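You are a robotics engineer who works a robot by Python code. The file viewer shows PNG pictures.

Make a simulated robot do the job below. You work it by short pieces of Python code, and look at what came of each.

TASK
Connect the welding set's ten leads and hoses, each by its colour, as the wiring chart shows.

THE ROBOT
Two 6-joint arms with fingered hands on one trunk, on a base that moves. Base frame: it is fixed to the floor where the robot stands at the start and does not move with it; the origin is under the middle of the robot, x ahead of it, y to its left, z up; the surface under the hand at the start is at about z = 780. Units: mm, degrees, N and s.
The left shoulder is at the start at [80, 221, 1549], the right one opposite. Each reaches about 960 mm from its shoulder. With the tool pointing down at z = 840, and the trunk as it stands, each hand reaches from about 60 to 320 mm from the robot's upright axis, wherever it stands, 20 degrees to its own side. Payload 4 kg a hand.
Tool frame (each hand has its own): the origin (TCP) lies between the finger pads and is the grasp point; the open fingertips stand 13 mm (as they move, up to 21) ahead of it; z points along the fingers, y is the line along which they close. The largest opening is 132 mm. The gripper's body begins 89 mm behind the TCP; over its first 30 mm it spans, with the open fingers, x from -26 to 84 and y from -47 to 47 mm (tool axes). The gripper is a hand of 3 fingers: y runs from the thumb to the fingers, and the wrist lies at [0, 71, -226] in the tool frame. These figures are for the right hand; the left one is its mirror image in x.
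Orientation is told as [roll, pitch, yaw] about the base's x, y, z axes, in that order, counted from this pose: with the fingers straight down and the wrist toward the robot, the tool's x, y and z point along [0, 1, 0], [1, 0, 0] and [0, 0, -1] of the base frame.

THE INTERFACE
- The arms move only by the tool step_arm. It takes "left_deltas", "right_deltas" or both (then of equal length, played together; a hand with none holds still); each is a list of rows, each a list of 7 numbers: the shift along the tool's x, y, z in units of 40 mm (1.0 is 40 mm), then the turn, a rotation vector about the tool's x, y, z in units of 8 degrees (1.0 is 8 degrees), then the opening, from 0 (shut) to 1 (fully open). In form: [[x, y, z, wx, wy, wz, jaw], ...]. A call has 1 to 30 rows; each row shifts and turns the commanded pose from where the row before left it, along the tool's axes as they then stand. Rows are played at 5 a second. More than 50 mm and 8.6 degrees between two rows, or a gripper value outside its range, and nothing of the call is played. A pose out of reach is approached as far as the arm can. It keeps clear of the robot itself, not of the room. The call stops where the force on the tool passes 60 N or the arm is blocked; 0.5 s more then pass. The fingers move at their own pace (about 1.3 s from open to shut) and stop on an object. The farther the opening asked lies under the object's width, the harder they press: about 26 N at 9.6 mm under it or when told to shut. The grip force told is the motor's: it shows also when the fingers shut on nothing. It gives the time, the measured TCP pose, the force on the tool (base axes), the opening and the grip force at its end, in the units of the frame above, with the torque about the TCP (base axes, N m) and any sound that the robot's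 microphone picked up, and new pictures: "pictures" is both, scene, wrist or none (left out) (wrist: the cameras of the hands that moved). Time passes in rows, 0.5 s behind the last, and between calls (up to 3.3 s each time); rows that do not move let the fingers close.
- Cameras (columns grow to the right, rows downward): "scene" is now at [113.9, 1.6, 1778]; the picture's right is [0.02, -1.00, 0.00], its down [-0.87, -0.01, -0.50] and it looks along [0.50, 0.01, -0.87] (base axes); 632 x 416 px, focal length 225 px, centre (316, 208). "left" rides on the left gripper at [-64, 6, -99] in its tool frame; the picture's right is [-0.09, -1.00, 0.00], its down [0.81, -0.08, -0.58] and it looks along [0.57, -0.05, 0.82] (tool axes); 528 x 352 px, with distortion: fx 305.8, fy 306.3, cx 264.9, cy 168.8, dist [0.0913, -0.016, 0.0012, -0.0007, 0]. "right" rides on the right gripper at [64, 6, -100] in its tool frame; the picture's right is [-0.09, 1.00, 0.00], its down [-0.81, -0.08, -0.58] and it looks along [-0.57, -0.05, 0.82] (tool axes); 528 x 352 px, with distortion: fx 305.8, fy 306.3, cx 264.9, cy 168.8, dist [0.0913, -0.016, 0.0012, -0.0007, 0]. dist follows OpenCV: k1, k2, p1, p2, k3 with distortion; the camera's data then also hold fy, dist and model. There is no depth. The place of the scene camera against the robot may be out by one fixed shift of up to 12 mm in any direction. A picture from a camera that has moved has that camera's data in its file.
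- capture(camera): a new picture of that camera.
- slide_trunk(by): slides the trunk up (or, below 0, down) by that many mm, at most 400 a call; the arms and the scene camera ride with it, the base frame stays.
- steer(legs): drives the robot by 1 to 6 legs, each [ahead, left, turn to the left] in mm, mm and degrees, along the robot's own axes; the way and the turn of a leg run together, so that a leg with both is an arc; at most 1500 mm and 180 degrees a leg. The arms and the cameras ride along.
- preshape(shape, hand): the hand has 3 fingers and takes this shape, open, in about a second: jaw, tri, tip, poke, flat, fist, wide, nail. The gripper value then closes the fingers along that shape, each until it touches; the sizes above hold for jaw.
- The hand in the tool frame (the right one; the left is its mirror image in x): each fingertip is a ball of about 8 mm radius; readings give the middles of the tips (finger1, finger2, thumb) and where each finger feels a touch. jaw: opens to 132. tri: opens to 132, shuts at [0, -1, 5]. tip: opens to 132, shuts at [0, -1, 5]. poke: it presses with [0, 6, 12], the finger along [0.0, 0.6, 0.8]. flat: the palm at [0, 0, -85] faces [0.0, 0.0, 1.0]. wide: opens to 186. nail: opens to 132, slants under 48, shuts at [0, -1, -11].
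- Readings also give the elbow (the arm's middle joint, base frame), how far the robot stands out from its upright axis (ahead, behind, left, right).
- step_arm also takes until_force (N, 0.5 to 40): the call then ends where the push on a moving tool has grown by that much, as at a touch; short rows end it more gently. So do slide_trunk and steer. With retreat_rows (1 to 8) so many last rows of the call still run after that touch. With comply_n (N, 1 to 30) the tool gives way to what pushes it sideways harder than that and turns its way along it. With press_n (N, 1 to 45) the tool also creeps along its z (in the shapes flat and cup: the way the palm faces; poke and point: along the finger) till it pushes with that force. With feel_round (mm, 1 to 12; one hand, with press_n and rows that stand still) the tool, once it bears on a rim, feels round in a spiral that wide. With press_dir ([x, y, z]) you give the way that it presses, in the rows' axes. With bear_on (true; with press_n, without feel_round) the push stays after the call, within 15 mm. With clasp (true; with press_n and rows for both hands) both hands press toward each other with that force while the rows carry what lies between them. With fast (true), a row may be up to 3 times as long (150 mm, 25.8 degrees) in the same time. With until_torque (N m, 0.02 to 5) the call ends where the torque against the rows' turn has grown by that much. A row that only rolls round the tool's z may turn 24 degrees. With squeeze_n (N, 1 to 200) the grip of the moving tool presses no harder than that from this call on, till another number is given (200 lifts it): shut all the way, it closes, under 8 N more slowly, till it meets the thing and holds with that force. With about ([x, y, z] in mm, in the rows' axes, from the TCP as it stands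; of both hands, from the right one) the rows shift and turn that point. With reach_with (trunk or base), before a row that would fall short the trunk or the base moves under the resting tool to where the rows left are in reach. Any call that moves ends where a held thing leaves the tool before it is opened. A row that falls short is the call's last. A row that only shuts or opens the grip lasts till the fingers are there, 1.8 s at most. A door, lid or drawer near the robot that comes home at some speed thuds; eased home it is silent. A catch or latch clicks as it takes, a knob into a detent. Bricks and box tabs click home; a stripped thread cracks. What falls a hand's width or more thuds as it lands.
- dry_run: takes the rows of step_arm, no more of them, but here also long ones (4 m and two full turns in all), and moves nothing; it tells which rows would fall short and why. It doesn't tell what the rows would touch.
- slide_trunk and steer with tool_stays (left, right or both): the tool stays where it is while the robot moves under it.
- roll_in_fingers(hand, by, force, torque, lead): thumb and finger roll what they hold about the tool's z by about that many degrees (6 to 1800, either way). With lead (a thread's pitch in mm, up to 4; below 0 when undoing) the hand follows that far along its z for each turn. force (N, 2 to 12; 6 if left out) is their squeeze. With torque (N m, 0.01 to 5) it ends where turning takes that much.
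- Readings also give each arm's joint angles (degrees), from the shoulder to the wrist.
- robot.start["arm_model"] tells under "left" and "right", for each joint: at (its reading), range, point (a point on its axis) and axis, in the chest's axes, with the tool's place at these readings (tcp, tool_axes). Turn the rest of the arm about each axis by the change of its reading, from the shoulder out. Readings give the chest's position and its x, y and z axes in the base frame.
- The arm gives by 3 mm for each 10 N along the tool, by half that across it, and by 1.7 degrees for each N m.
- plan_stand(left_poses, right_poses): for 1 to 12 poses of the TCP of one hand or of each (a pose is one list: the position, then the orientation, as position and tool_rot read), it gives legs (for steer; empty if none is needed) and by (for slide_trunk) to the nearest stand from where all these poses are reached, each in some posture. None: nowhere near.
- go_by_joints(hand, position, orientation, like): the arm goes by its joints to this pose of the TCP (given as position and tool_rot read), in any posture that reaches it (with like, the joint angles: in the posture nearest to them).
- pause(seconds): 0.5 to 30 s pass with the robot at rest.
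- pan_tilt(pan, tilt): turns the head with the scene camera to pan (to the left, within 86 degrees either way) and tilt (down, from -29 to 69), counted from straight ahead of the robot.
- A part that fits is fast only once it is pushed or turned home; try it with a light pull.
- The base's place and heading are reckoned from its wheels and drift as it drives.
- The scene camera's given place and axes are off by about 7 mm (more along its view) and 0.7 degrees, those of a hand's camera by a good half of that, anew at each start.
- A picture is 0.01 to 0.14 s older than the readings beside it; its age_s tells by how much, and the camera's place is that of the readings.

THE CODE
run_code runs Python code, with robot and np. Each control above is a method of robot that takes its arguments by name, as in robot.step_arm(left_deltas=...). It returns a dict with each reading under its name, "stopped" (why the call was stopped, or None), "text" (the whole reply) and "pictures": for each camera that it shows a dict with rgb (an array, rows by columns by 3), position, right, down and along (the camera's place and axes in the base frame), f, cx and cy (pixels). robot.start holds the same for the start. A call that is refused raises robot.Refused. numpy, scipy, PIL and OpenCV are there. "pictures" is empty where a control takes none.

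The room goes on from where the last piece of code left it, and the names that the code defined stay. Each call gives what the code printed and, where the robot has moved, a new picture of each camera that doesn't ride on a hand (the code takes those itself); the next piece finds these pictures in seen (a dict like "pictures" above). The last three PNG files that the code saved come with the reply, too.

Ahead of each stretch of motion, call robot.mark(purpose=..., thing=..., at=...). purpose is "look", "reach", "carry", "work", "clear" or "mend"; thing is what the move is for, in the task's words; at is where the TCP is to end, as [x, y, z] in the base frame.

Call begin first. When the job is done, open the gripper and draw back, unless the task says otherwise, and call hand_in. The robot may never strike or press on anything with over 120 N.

Request:
begin()

```text
The code runs in /workdir/runs/start0.
time: 0.0
left_position: [728.3, 220.5, 1018.4]
left_tool_rot: [0.0, -28.5, -0.1]
left_ft_force: [0.4, -0.4, 0.4]
left_moment: [0.01, 0.0, 0.0]
left_gripper_width: 132.1
left_finger_force: 0.2
left_shape: jaw
left_fingertips: [[-11.7, 74.1, 5.4], [11.6, 74.9, 4.6], [0.0, -74.4, 4.6]]
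left_joint angles: [0.0, 36.6, 0.0, 56.7, 0.0, -104.5, 0.0]
left_elbow: [335.3, 217.5, 1271.0]
right_position: [639.5, -144.4, 985.1]
right_tool_rot: [0.0, 0.1, 0.0]
right_ft_force: [0.0, 0.3, 0.5]
right_moment: [-0.02, 0.04, 0.01]
right_gripper_width: 131.9
right_finger_force: 0.0
right_shape: jaw
right_fingertips: [[12.3, 73.9, 4.7], [-11.7, 74.3, 4.9], [0.2, -75.4, 3.4]]
right_joint angles: [-7.1, 48.8, 0.0, 27.6, 5.0, -116.0, 7.6]
right_elbow: [385.0, -184.4, 1332.0]
trunk travel left (down, up): [-801.0, 39.0]
robot x, y, heading: [2.0, -4.0, 0.1]
stands out: [807.0, 290.0, 293.0, 300.0]
chest position: [6.0, 0.7, 1549.0]
chest axes: [[1.0, 0.0, -0.0038], [0.0, 1.0, -0.0002], [0.0038, 0.0002, 1.0]]
head pan, tilt: [0.9, 59.7]
at 0 s; pictures: scene
```

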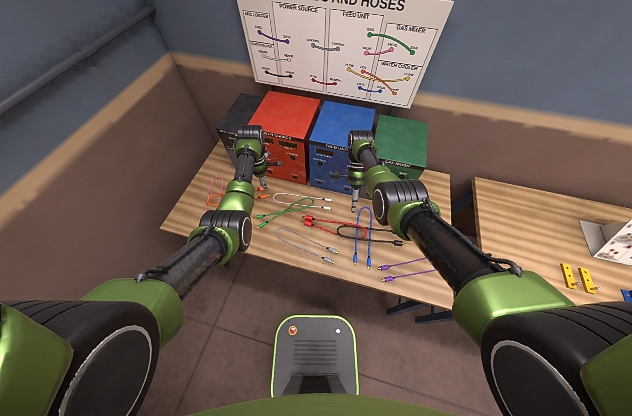

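```python
from PIL import Image
import json
print(robot.start.keys())
print(robot.start['arm_model'])
def save(p,name,scale=2,crop=None):
    im=Image.fromarray(p['rgb'])
    if crop: im=im.crop(crop)
    im=im.resize((int(im.width*scale),int(im.height*scale)),Image.LANCZOS); im.save(name)
P={}
for c in ['scene','left','right']:
    r=robot.capture(camera=c)
    print(r.keys())
    P[c]=r['pictures'][c]
    print({k:v for k,v in P[c].items() if k!='rgb'})
save(P['scene'],'s.png',4,(150,0,480,320))
save(P['left'],'l.png',2)
save(P['right'],'r.png',2)
```

```text
dict_keys(['stopped', 'text', 'time', 'left_position', 'left_tool_rot', 'left_ft_force', 'left_moment', 'left_gripper_width', 'left_finger_force', 'left_shape', 'left_fingertips', 'left_joint angles', 'left_elbow', 'right_position', 'right_tool_rot', 'right_ft_force', 'right_moment', 'right_gripper_width', 'right_finger_force', 'right_shape', 'right_fingertips', 'right_joint angles', 'right_elbow', 'trunk travel left (down, up)', 'robot x, y, heading', 'stands out', 'chest position', 'chest axes', 'head pan, tilt', 'pictures', 'arm_model'])
{'left': {'at': [0.0, 36.63, 0.0, 56.72, 0.0, -104.55, 0.02], 'range': [[-107.0, 107.0], [-66.0, 124.0], [0.0, 0.0], [2.0, 147.0], [-164.0, 164.0], [-115.0, 115.0], [-172.0, 172.0]], 'point': [[73.7, 220.5, 104.1], [74.1, 220.5, 0.5], [141.6, 220.5, -89.6], [329.4, 220.6, -276.9], [440.9, 220.6, -307.9], [673.1, 220.6, -293.5], [659.7, 220.6, -362.2]], 'axis': [[-0.0038, -0.0002, 1.0], [0.0001, -1.0, -0.0002], [0.0, 0.0, 0.0], [0.0001, -1.0, -0.0002], [-0.9981, 0.0, -0.0622], [0.0, -1.0, -0.0002], [0.1905, -0.0002, 0.9817]], 'slides': [False, False, False, False, False, False, False], 'tcp': [720.7, 220.7, -525.0], 'tool_axes': [[-0.0004, 1.0, 0.0003], [0.8745, 0.0003, 0.4851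], [0.4851, 0.0004, -0.8745]]}, 'right': {'at': [-7.06, 48.85, 0.0, 27.62, 5.02, -116.04, 7.64], 'range': [[-107.0, 107.0], [-66.0, 124.0], [0.0, 0.0], [2.0, 147.0], [-164.0, 164.0], [-115.0, 115.0], [-172.0, 172.0]], 'point': [[73.7, -221.2, 104.0], [74.1, -221.2, 0.4], [158.5, -210.8, -73.3], [379.9, -183.4, -216.6], [477.0, -171.4, -278.8], [701.6, -143.6, -332.3], [656.9, -143.6, -386.2]], 'axis': [[0.0038, 0.0002, -1.0], [0.1228, -0.9924, 0.0002], [0.0, 0.0, 0.0], [0.1228, -0.9924, 0.0002], [0.9658, 0.1195, -0.2303], [0.1024, -0.9911, -0.0849], [-0.6381, 0.0001, -0.77]], 'slides': [False, False, False, False, False, False, False], 'tcp': [632.2, -143.6, -558.4], 'tool_axes': [[0.0, 1.0, 0.0001], [1.0, 0.0, 0.0061], [0.0061, 0.0001, -1.0]]}}
dict_keys(['stopped', 'text', 'taken', 'pictures'])
{'position': array([1.139e+02, 1.600e+00, 1.778e+03]), 'right': array([ 1.540e-02, -9.999e-01,  2.000e-04]), 'down': array([-0.8655, -0.0135, -0.5007]), 'along': array([ 0.5006,  0.0076, -0.8656]), 'f': 224.9, 'cx': 316.0, 'cy': 208.0, 'age_s': 0.043}
dict_keys(['stopped', 'text', 'taken', 'pictures'])
{'position': array([ 685.6,  156.6, 1108.4]), 'right': array([-0.874 , -0.0927, -0.4771]), 'down': array([-0.3421,  0.8146,  0.4685]), 'along': array([ 0.3452,  0.5726, -0.7436]), 'f': 305.8, 'cx': 264.9, 'cy': 168.8, 'fy': 306.3, 'dist': array([ 0.0913, -0.016 ,  0.0012, -0.0007,  0.    ]), 'model': 'radial', 'age_s': 0.049}
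dict_keys(['stopped', 'text', 'taken', 'pictures'])
{'position': array([ 645.6,  -78.9, 1084.9]), 'right': array([ 9.957e-01, -9.250e-02, -8.000e-04]), 'down': array([-0.0752, -0.8145,  0.5752]), 'along': array([-0.0538, -0.5727, -0.818 ]), 'f': 305.8, 'cx': 264.9, 'cy': 168.8, 'fy': 306.3, 'dist': array([ 0.0913, -0.016 ,  0.0012, -0.0007,  0.    ]), 'model': 'radial', 'age_s': 0.03}
at 0 s; pictures: s.png, l.png, r.png
```

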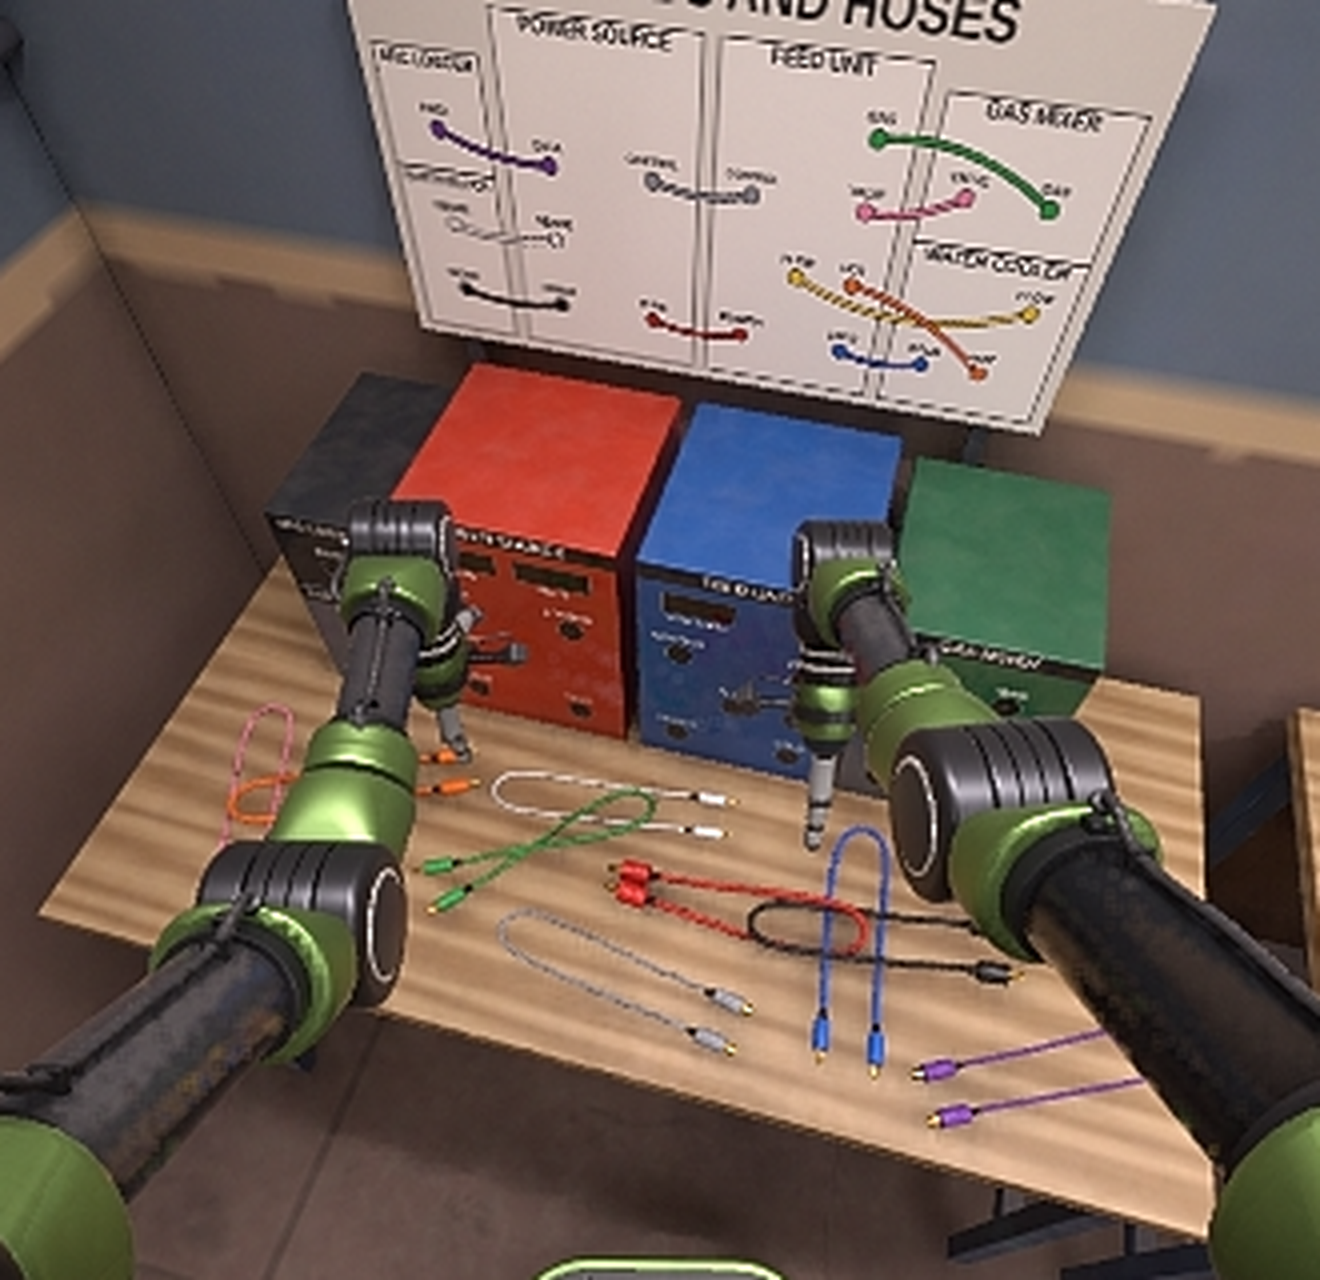

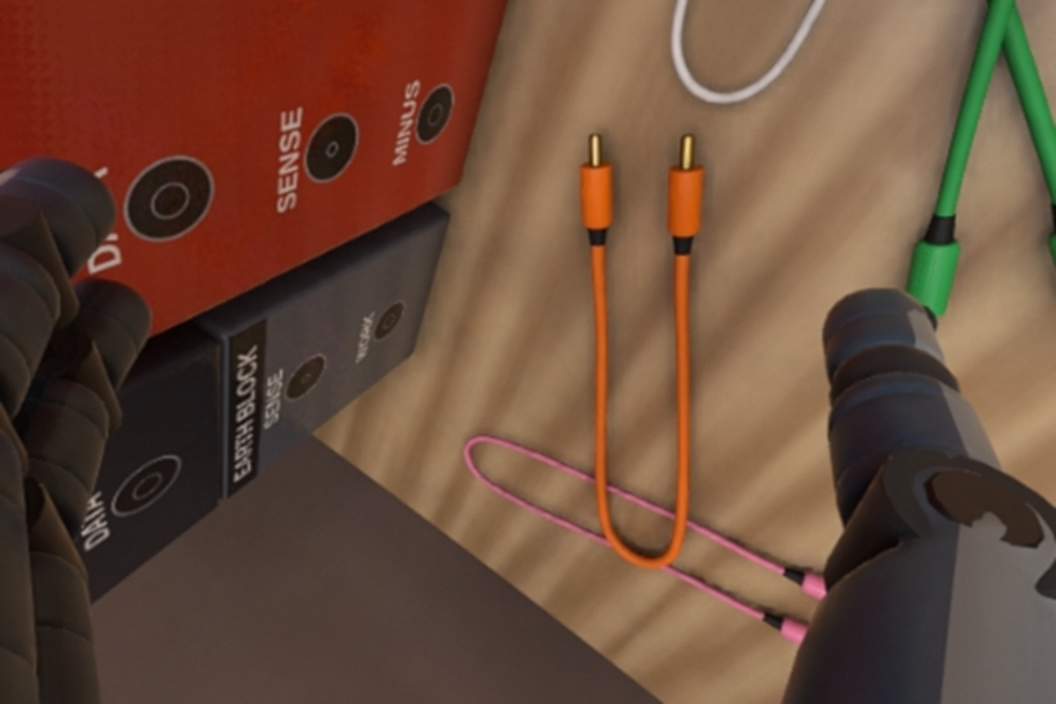

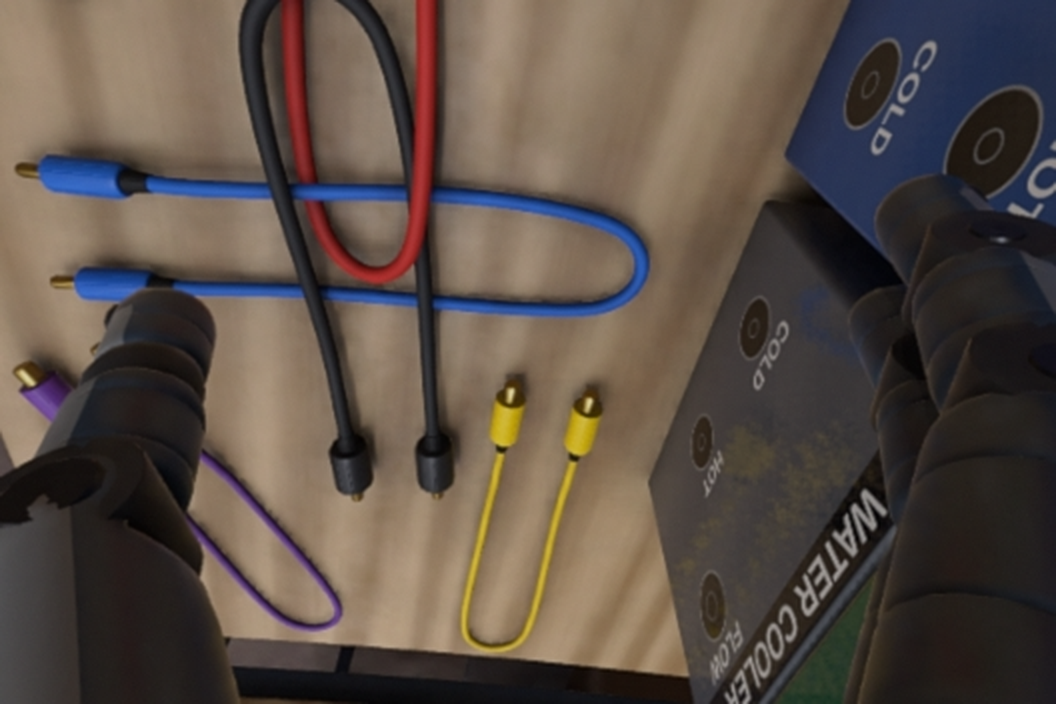

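```python
P0=dict(P)
robot.mark(purpose="look",thing="wiring chart",at=[639.5,-144.4,985.1])
r=robot.pan_tilt(pan=-5,tilt=35)
P1=r['pictures']['scene']
print(r['text'])
print({k:v for k,v in P1.items() if k!='rgb'})
save(P1,'s.png',6,(200,50,440,260))
```

```text
time: 1.3
left_position: [727.8, 220.7, 1018.2]
left_tool_rot: [0.0, -28.6, 0.0]
left_ft_force: [-0.1, -0.7, 0.5]
left_moment: [0.01, -0.03, -0.01]
left_gripper_width: 132.1
left_finger_force: 0.1
left_shape: jaw
left_fingertips: [[-11.7, 74.1, 5.4], [11.6, 74.9, 4.6], [0.0, -74.4, 4.6]]
left_joint angles: [0.0, 36.6, 0.0, 56.8, 0.0, -104.6, 0.0]
left_elbow: [335.0, 221.3, 1269.6]
right_position: [639.5, -144.0, 985.4]
right_tool_rot: [0.0, 0.2, 0.0]
right_ft_force: [-0.1, 0.2, -0.7]
right_moment: [0.0, -0.01, -0.01]
right_gripper_width: 131.9
right_finger_force: 0.0
right_shape: jaw
right_fingertips: [[12.3, 73.9, 4.7], [-11.7, 74.3, 4.9], [0.2, -75.4, 3.4]]
right_joint angles: [-7.1, 49.0, 0.0, 27.3, 5.0, -116.0, 7.7]
right_elbow: [387.1, -182.6, 1332.1]
trunk travel left (down, up): [-801.0, 39.0]
robot x, y, heading: [2.0, -4.0, 0.1]
stands out: [807.0, 290.0, 293.0, 300.0]
chest position: [6.0, 0.8, 1549.0]
chest axes: [[1.0, 0.0, -0.0038], [0.0, 1.0, -0.0002], [0.0038, 0.0002, 1.0]]
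head pan, tilt: [-5.0, 35.0]
{'position': array([ 141.1,   -8.8, 1817.7]), 'right': array([-8.770e-02, -9.961e-01,  6.000e-04]), 'down': array([-0.5748,  0.0501, -0.8168]), 'along': array([ 0.8136, -0.072 , -0.577 ]), 'f': 224.9, 'cx': 316.0, 'cy': 208.0, 'age_s': 0.029}
at 1 s; pictures: scene, s.png
```

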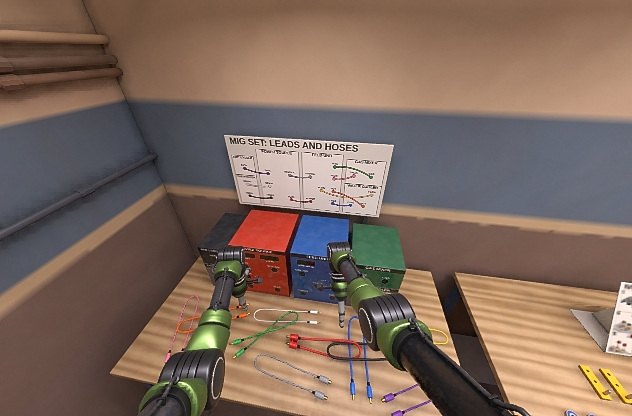

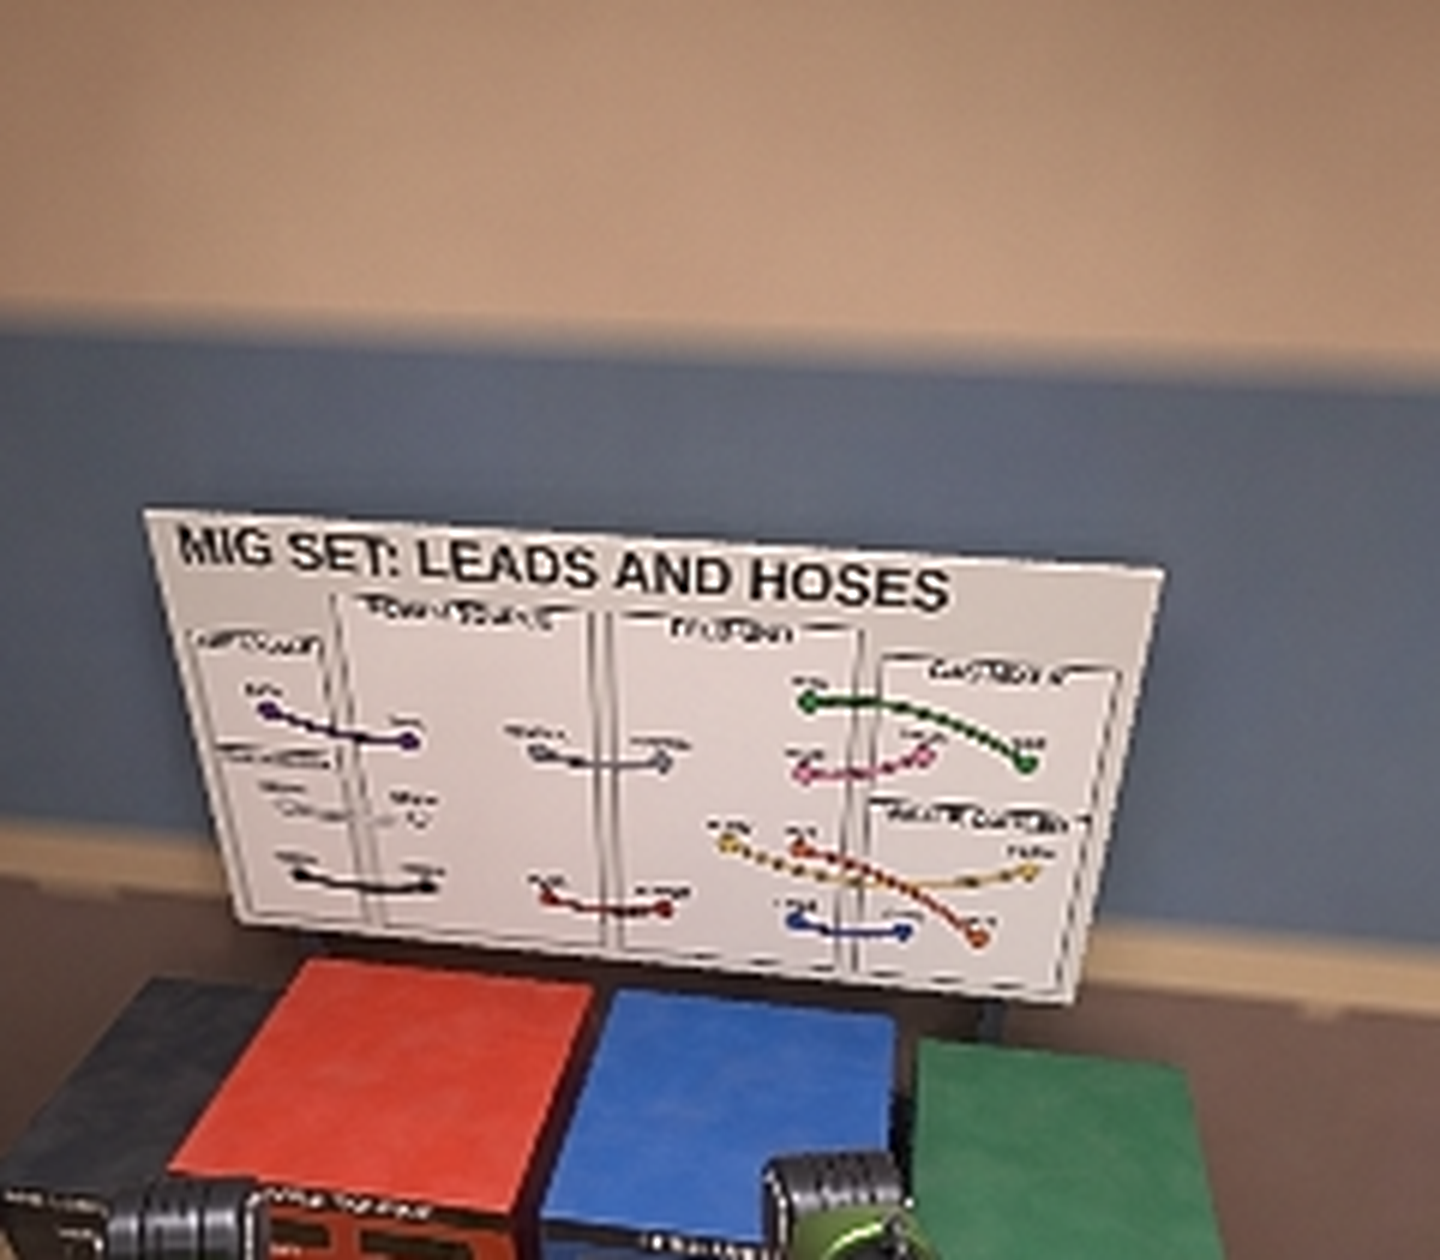

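```python
import cv2
from scipy.spatial.transform import Rotation as Rot
np.set_printoptions(precision=1,suppress=True,linewidth=160)
def ray(p,u,v):
    if 'dist' in p:
        K=np.array([[p['f'],0,p['cx']],[0,p['fy'],p['cy']],[0,0,1.]])
        x,y=cv2.undistortPoints(np.array([[[u,v]]],float),K,np.array(p['dist'],float))[0,0]
    else:
        x,y=(u-p['cx'])/p['f'],(v-p['cy'])/p['f']
    d=np.array(p['right'])*x+np.array(p['down'])*y+np.array(p['along'])
    return np.array(p['position'],float),d/np.linalg.norm(d)
def onplane(p,u,v,pt,n):
    o,d=ray(p,u,v); n=np.array(n,float)
    return o+d*((np.array(pt)-o)@n)/(d@n)
def onz(p,u,v,z=780): return onplane(p,u,v,[0,0,z],[0,0,1])
def proj(p,X):
    X=np.atleast_2d(X)-p['position']
    c=np.stack([X@p['right'],X@p['down'],X@p['along']],1)
    x=c[:,0]/c[:,2]; y=c[:,1]/c[:,2]
    if 'dist' in p:
        k1,k2,p1,p2,k3=p['dist']; r2=x*x+y*y; s=1+k1*r2+k2*r2*r2
        x,y=x*s+2*p1*x*y+p2*(r2+2*x*x), y*s+p1*(r2+2*y*y)+2*p2*x*y
    return np.stack([x*p['f']+p['cx'],y*p.get('fy',p['f'])+p['cy']],1)
def tri(obs):
    A=np.zeros((3,3));b=np.zeros(3)
    for p,u,v in obs:
        o,d=ray(p,u,v);M=np.eye(3)-np.outer(d,d);A+=M;b+=M@o
    return np.linalg.solve(A,b)
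S=P0['scene']
def s4(u,v): return (u/4+150-0.5,v/4-0.5)
for n,(u,v) in dict(FL=(40,912),FR=(1212,1240),BR=(1200,698),redBR=(628,738),redB=(480,712),blueBL=(638,745),blueB=(800,778)).items():
    print(n,onz(S,*s4(u,v)))
L=P0['left'];R=P0['right']
for n,(u,v) in dict(redBL=(460,183),redB=(508,0),earthBR=(450,210),earthBL=(415,350)).items():
    print(n,onz(L,u/2,v/2))
for n,(u,v) in dict(blueBR=(787,157),blueB=(848,0),coolBL=(766,201),coolBR=(650,484),tableR1=(230,638),tableR2=(690,680)).items():
    print(n,onz(R,u/2,v/2))
# orthophoto
def ortho(p,x0,x1,y0,y1,z=785,res=1.0):
    xs=np.arange(x1,x0,-res); ys=np.arange(y1,y0,-res)
    X,Y=np.meshgrid(xs,ys,indexing='ij')
    uv=proj(p,np.stack([X.ravel(),Y.ravel(),np.full(X.size,z)],1)).astype(np.float32)
    return cv2.remap(p['rgb'],uv[:,0].reshape(X.shape),uv[:,1].reshape(X.shape),cv2.INTER_CUBIC)
Image.fromarray(ortho(S,200,1100,-700,850)).save('o.png')
```

```text
FL [569.3 772.5 780. ]
FR [ 223.  -551.9  780. ]
BR [ 923.4 -736.2  780. ]
redBR [841.7  64.6 780. ]
redB [883. 272. 780.]
blueBL [830.2  50.6 780. ]
blueB [ 779.8 -166.4  780. ]
redBL [901.3 310.7 780. ]
redB [873.3 202.6 780. ]
earthBR [908.9 331.9 780. ]
earthBL [941.1 465.3 780. ]
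blueBR [ 762.7 -195.1  780. ]
blueB [ 776.9 -129.8  780. ]
coolBL [ 755.8 -217.3  780. ]
coolBR [ 700.3 -429.2  780. ]
tableR1 [ 333.9 -588.3  780. ]
tableR2 [ 741.  -702.9  780. ]
at 1 s; pictures: o.png
```

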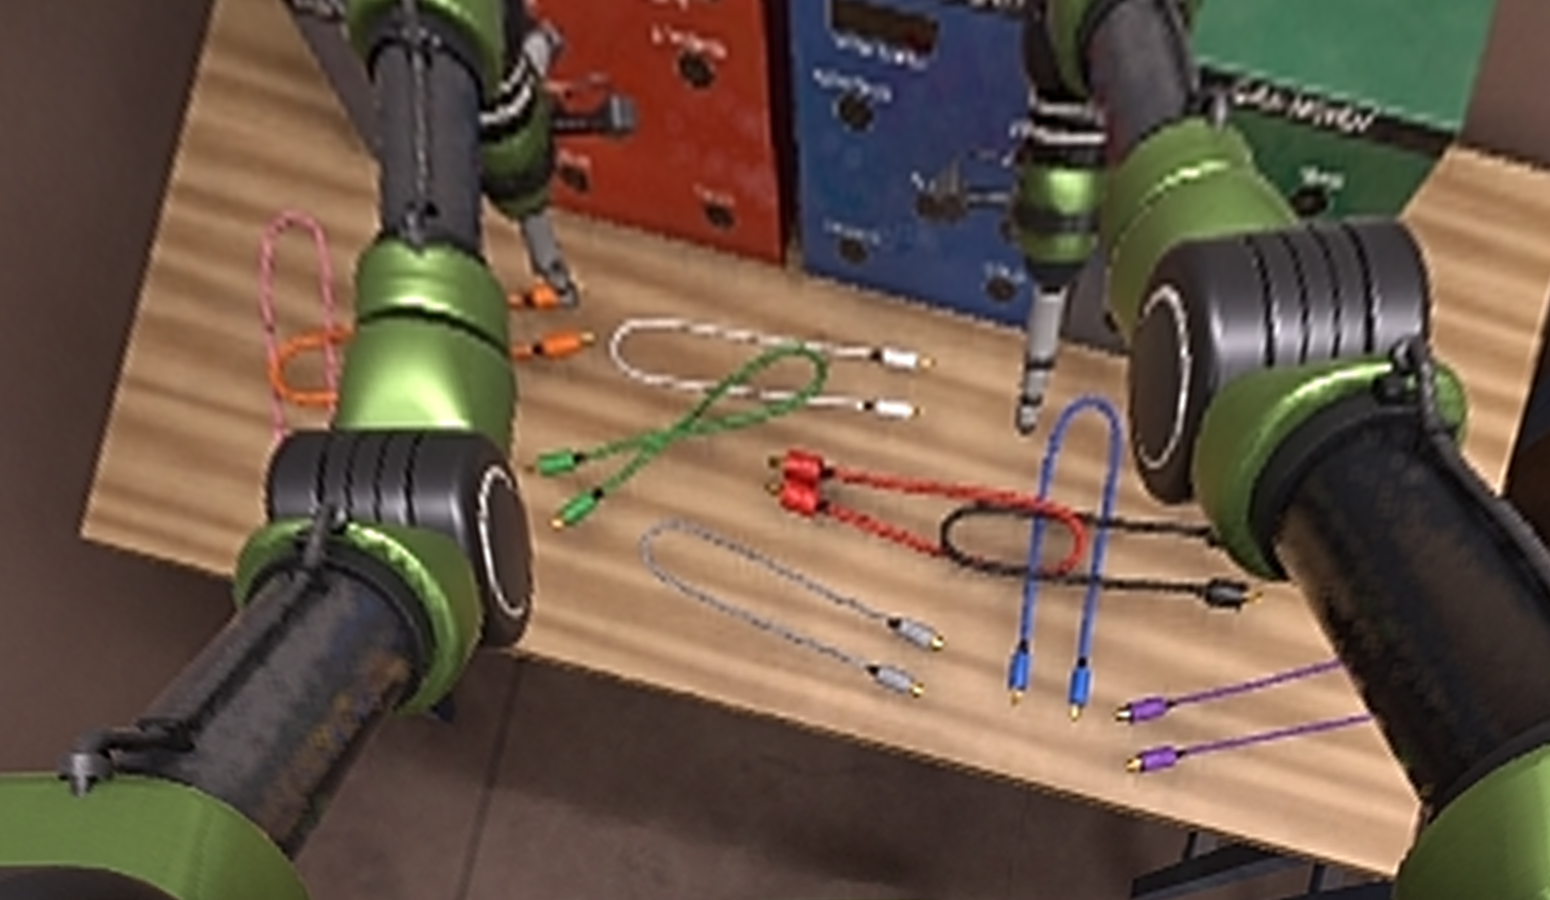

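```python
def crop(p,u,v,w,h,s):
    return Image.fromarray(p['rgb']).crop((int(u-w/2),int(v-h/2),int(u+w/2),int(v+h/2))).resize((w*s,h*s),Image.BICUBIC)
def sheet(ims,name,cols=3):
    w=max(i.width for i in ims);h=max(i.height for i in ims);rows=(len(ims)+cols-1)//cols
    o=Image.new('RGB',(w*cols,h*rows))
    for k,i in enumerate(ims): o.paste(i,((k%cols)*w,(k//cols)*h))
    o.save(name)
def gam(p,g=0.6):
    q=dict(p); q['rgb']=(255*(p['rgb']/255.)**g).astype(np.uint8); return q
Lg,Rg=gam(L),gam(R)
sheet([crop(Lg,85,100,80,80,6),crop(Lg,190,65,80,80,6),crop(Lg,320,95,80,80,6),crop(Rg,195,232,80,80,6),crop(Rg,273,210,80,80,6),crop(Rg,40,90,80,80,6),crop(Rg,485,70,80,80,6),crop(Rg,30,190,80,80,6),crop(Rg,370,185,80,80,6)],'z.png')
```

```text
at 1 s; pictures: z.png
```

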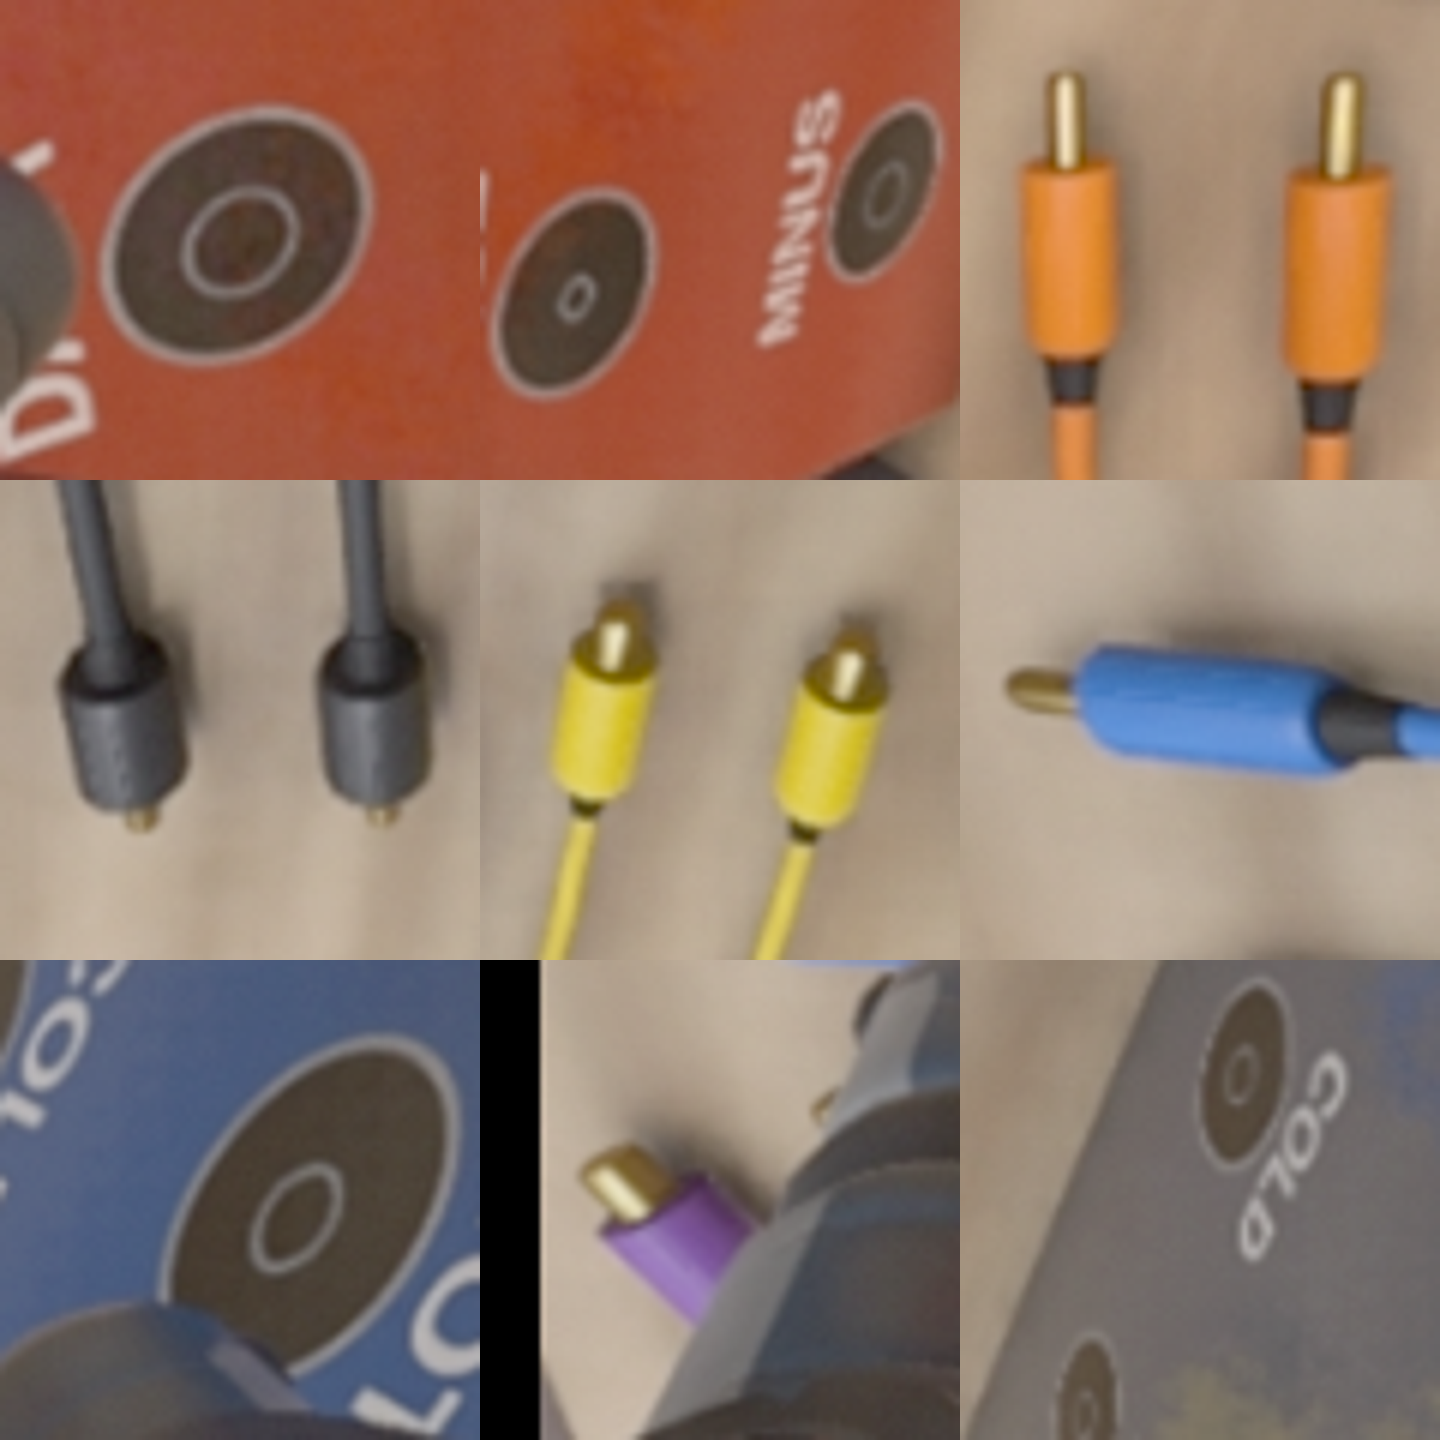

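```python
TH=np.radians(-14.6)
def Rz(t): return np.array([[np.cos(t),-np.sin(t),0],[np.sin(t),np.cos(t),0],[0,0,1.]])
RB=Rz(TH); NB=RB[:,0]; LB=RB[:,1]
def toB(p): return np.asarray(p)@RB
def frB(p): return np.asarray(p,float)@RB.T
def onpanel(p,u,v,a=790): return onplane(p,u,v,NB*a,NB)
for n,(u,v) in dict(DATA=(170,199),SENSE=(332,148),MINUS=(435,114),lDATA=(146,486),eSENSE=(306,377),WORK=(389,320)).items():
    print(n,toB(onpanel(L,u/2-.5,v/2-.5,792)))
for n,(u,v) in dict(fCOLD=(872,84),fHOT=(993,145),cCOLD=(754,329),cHOT=(702,441),cFLOW=(712,605)).items():
    print(n,toB(onpanel(R,u/2-.5,v/2-.5,787)))
for n,(u,v) in dict(pCONTROL=(571,629),PLUS=(580,707),MINUS=(478,687),fCONTROL=(679,653),POWER=(677,731),fCOLD=(787,754),gVALVE=(1006,706),redTR=(617,553),blueTL=(640,562),greenTR=(1103,668),blackTL=(268,512)).items():
    print(n,toB(onpanel(S,*s4(u,v),792)))
# plugs
def pl(p,name,tip,front,back,w,r,s=2):
    a,b,c=[toB(onz(p,x[0]/s-.5,x[1]/s-.5,780+r)) for x in (tip,front,back)]
    d=(frB((b+c)/2)-p['position'])@p['along']
    print(name,'mid',(b+c)/2,'dir',np.degrees(np.arctan2(*(a-c)[[1,0]])).round(1),'pin',np.linalg.norm(a-b).round(1),'body',np.linalg.norm(b-c).round(1),'dia',round(w/s*d/p['f'],1))
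pl(L,'orange1',(595,134),(596,167),(597,228),31,9)
pl(L,'orange2',(688,134),(686,169),(684,235),34,9)
pl(R,'blue1',(15,169),(44,172),(125,180),37,9)
pl(R,'blue2',(50,282),(80,283),(153,285),32,9)
pl(R,'black1',(357,500),(354,478),(349,450),41,12)
pl(R,'black2',(437,499),(436,477),(434,449),38,12)
pl(R,'yellow1',(515,378),(511,398),(504,437),30,9)
pl(R,'yellow2',(592,386),(588,405),(579,446),30,9)
def o2(u,v): return toB([1100-v,850-u,790])
for n,(t,b) in dict(w1=((935,362),(882,356)),w2=((922,410),(875,406)),g1=((527,467),(577,458)),g2=((553,526),(593,498)),r1=((768,462),(823,467)),r2=((765,487),(818,500)),gr1=((943,646),(900,625)),gr2=((922,692),(878,673)),b1=((1017,703),(1020,652)),b2=((1076,718),(1081,666)),p1=((1117,715),(1167,706)),p2=((1127,767),(1176,755)),k1=((1263,597),(1208,591))).items():
    a,c=o2(*t),o2(*b); print(n,a,c,np.degrees(np.arctan2(*(a-c)[[1,0]])).round(1))
```

```text
DATA [792.  467.5 984.3]
SENSE [792.  467.5 908.3]
MINUS [792.  467.3 832.4]
lDATA [ 792.   619.6 1005.4]
eSENSE [792.  618.6 908.4]
WORK [792.  618.  833.3]
fCOLD [787.   47.3 823.1]
fHOT [787.   47.8 900. ]
cCOLD [787.  -72.  821.1]
cHOT [ 787.  -154.5  819.6]
cFLOW [ 787.  -196.7  896.8]
pCONTROL [792.  335.1 982.4]
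PLUS [792.  336.9 834.5]
MINUS [792.  481.9 828.3]
fCONTROL [792.  203.5 980.4]
POWER [792.  204.2 829.4]
fCOLD [792.   58.4 832.8]
gVALVE [ 792.  -161.9 1006.2]
redTR [ 792.   272.1 1113.9]
blueTL [ 792.   247.3 1107.8]
greenTR [ 792.  -229.7 1089.6]
blackTL [ 792.   691.5 1071.7]
orange1 mid [703.4 483.1 789. ] dir -64.3 pin 17.7 body 35.6 dia 18.0
orange2 mid [657.7 459.8 789. ] dir -63.3 pin 17.4 body 35.9 dia 18.4
blue1 mid [451.5 -59.4 789. ] dir -175.8 pin 12.2 body 35.2 dia 18.6
blue2 mid [ 452.6 -119.5  789. ] dir -172.3 pin 14.7 body 36.5 dia 17.9
black1 mid [ 575.1 -238.5  792. ] dir -83.4 pin 22.4 body 26.7 dia 28.0
black2 mid [ 630.3 -229.2  792. ] dir -83.1 pin 22.4 body 26.8 dia 25.9
yellow1 mid [ 673.2 -183.5  789. ] dir 90.2 pin 16.4 body 34.3 dia 19.5
yellow2 mid [ 723.3 -182.4  789. ] dir 92.9 pin 15.7 body 36.5 dia 19.7
w1 [735.6 103.8 790. ] [728.  156.6 790. ] -81.9
w2 [685.9 104.3 790. ] [677.9 150.7 790. ] -80.3
g1 [531.1 472.1 790. ] [552.5 426.  790. ] 114.8
g2 [480.6 432.1 790. ] [517.8 400.4 790. ] 139.6
r1 [596.7 240.2 790. ] [605.8 185.7 790. ] 99.4
r2 [571.8 236.8 790. ] [572.6 182.2 790. ] 90.8
gr1 [462.8  24.4 790. ] [472.3  71.3 790. ] -101.4
gr2 [413.   33.2 790. ] [420.3  80.5 790. ] -98.8
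b1 [426.3 -61.5 790. ] [476.4 -51.6 790. ] -168.8
b2 [ 426.6 -122.4  790. ] [ 478.2 -114.1  790. ] -170.9
p1 [ 439.9 -161.3  790. ] [ 461.2 -207.4  790. ] 114.8
p2 [ 392.1 -184.1  790. ] [ 416.  -228.5  790. ] 118.4
k1 [ 590.9 -272.9  790. ] [ 582.8 -218.1  790. ] -81.6
at 1 s; pictures: none, as the robot has not moved
```

```python
crop(Rg,175,85,150,170,8).save('z.png')
sheet([crop(Lg,325,255,70,70,10),crop(Lg,495,35,70,70,10),crop(S,358,232,70,70,10),crop(S,290,205,70,70,10)],'z2.png',2)
```

```text
at 1 s; pictures: z.png, z2.png
```

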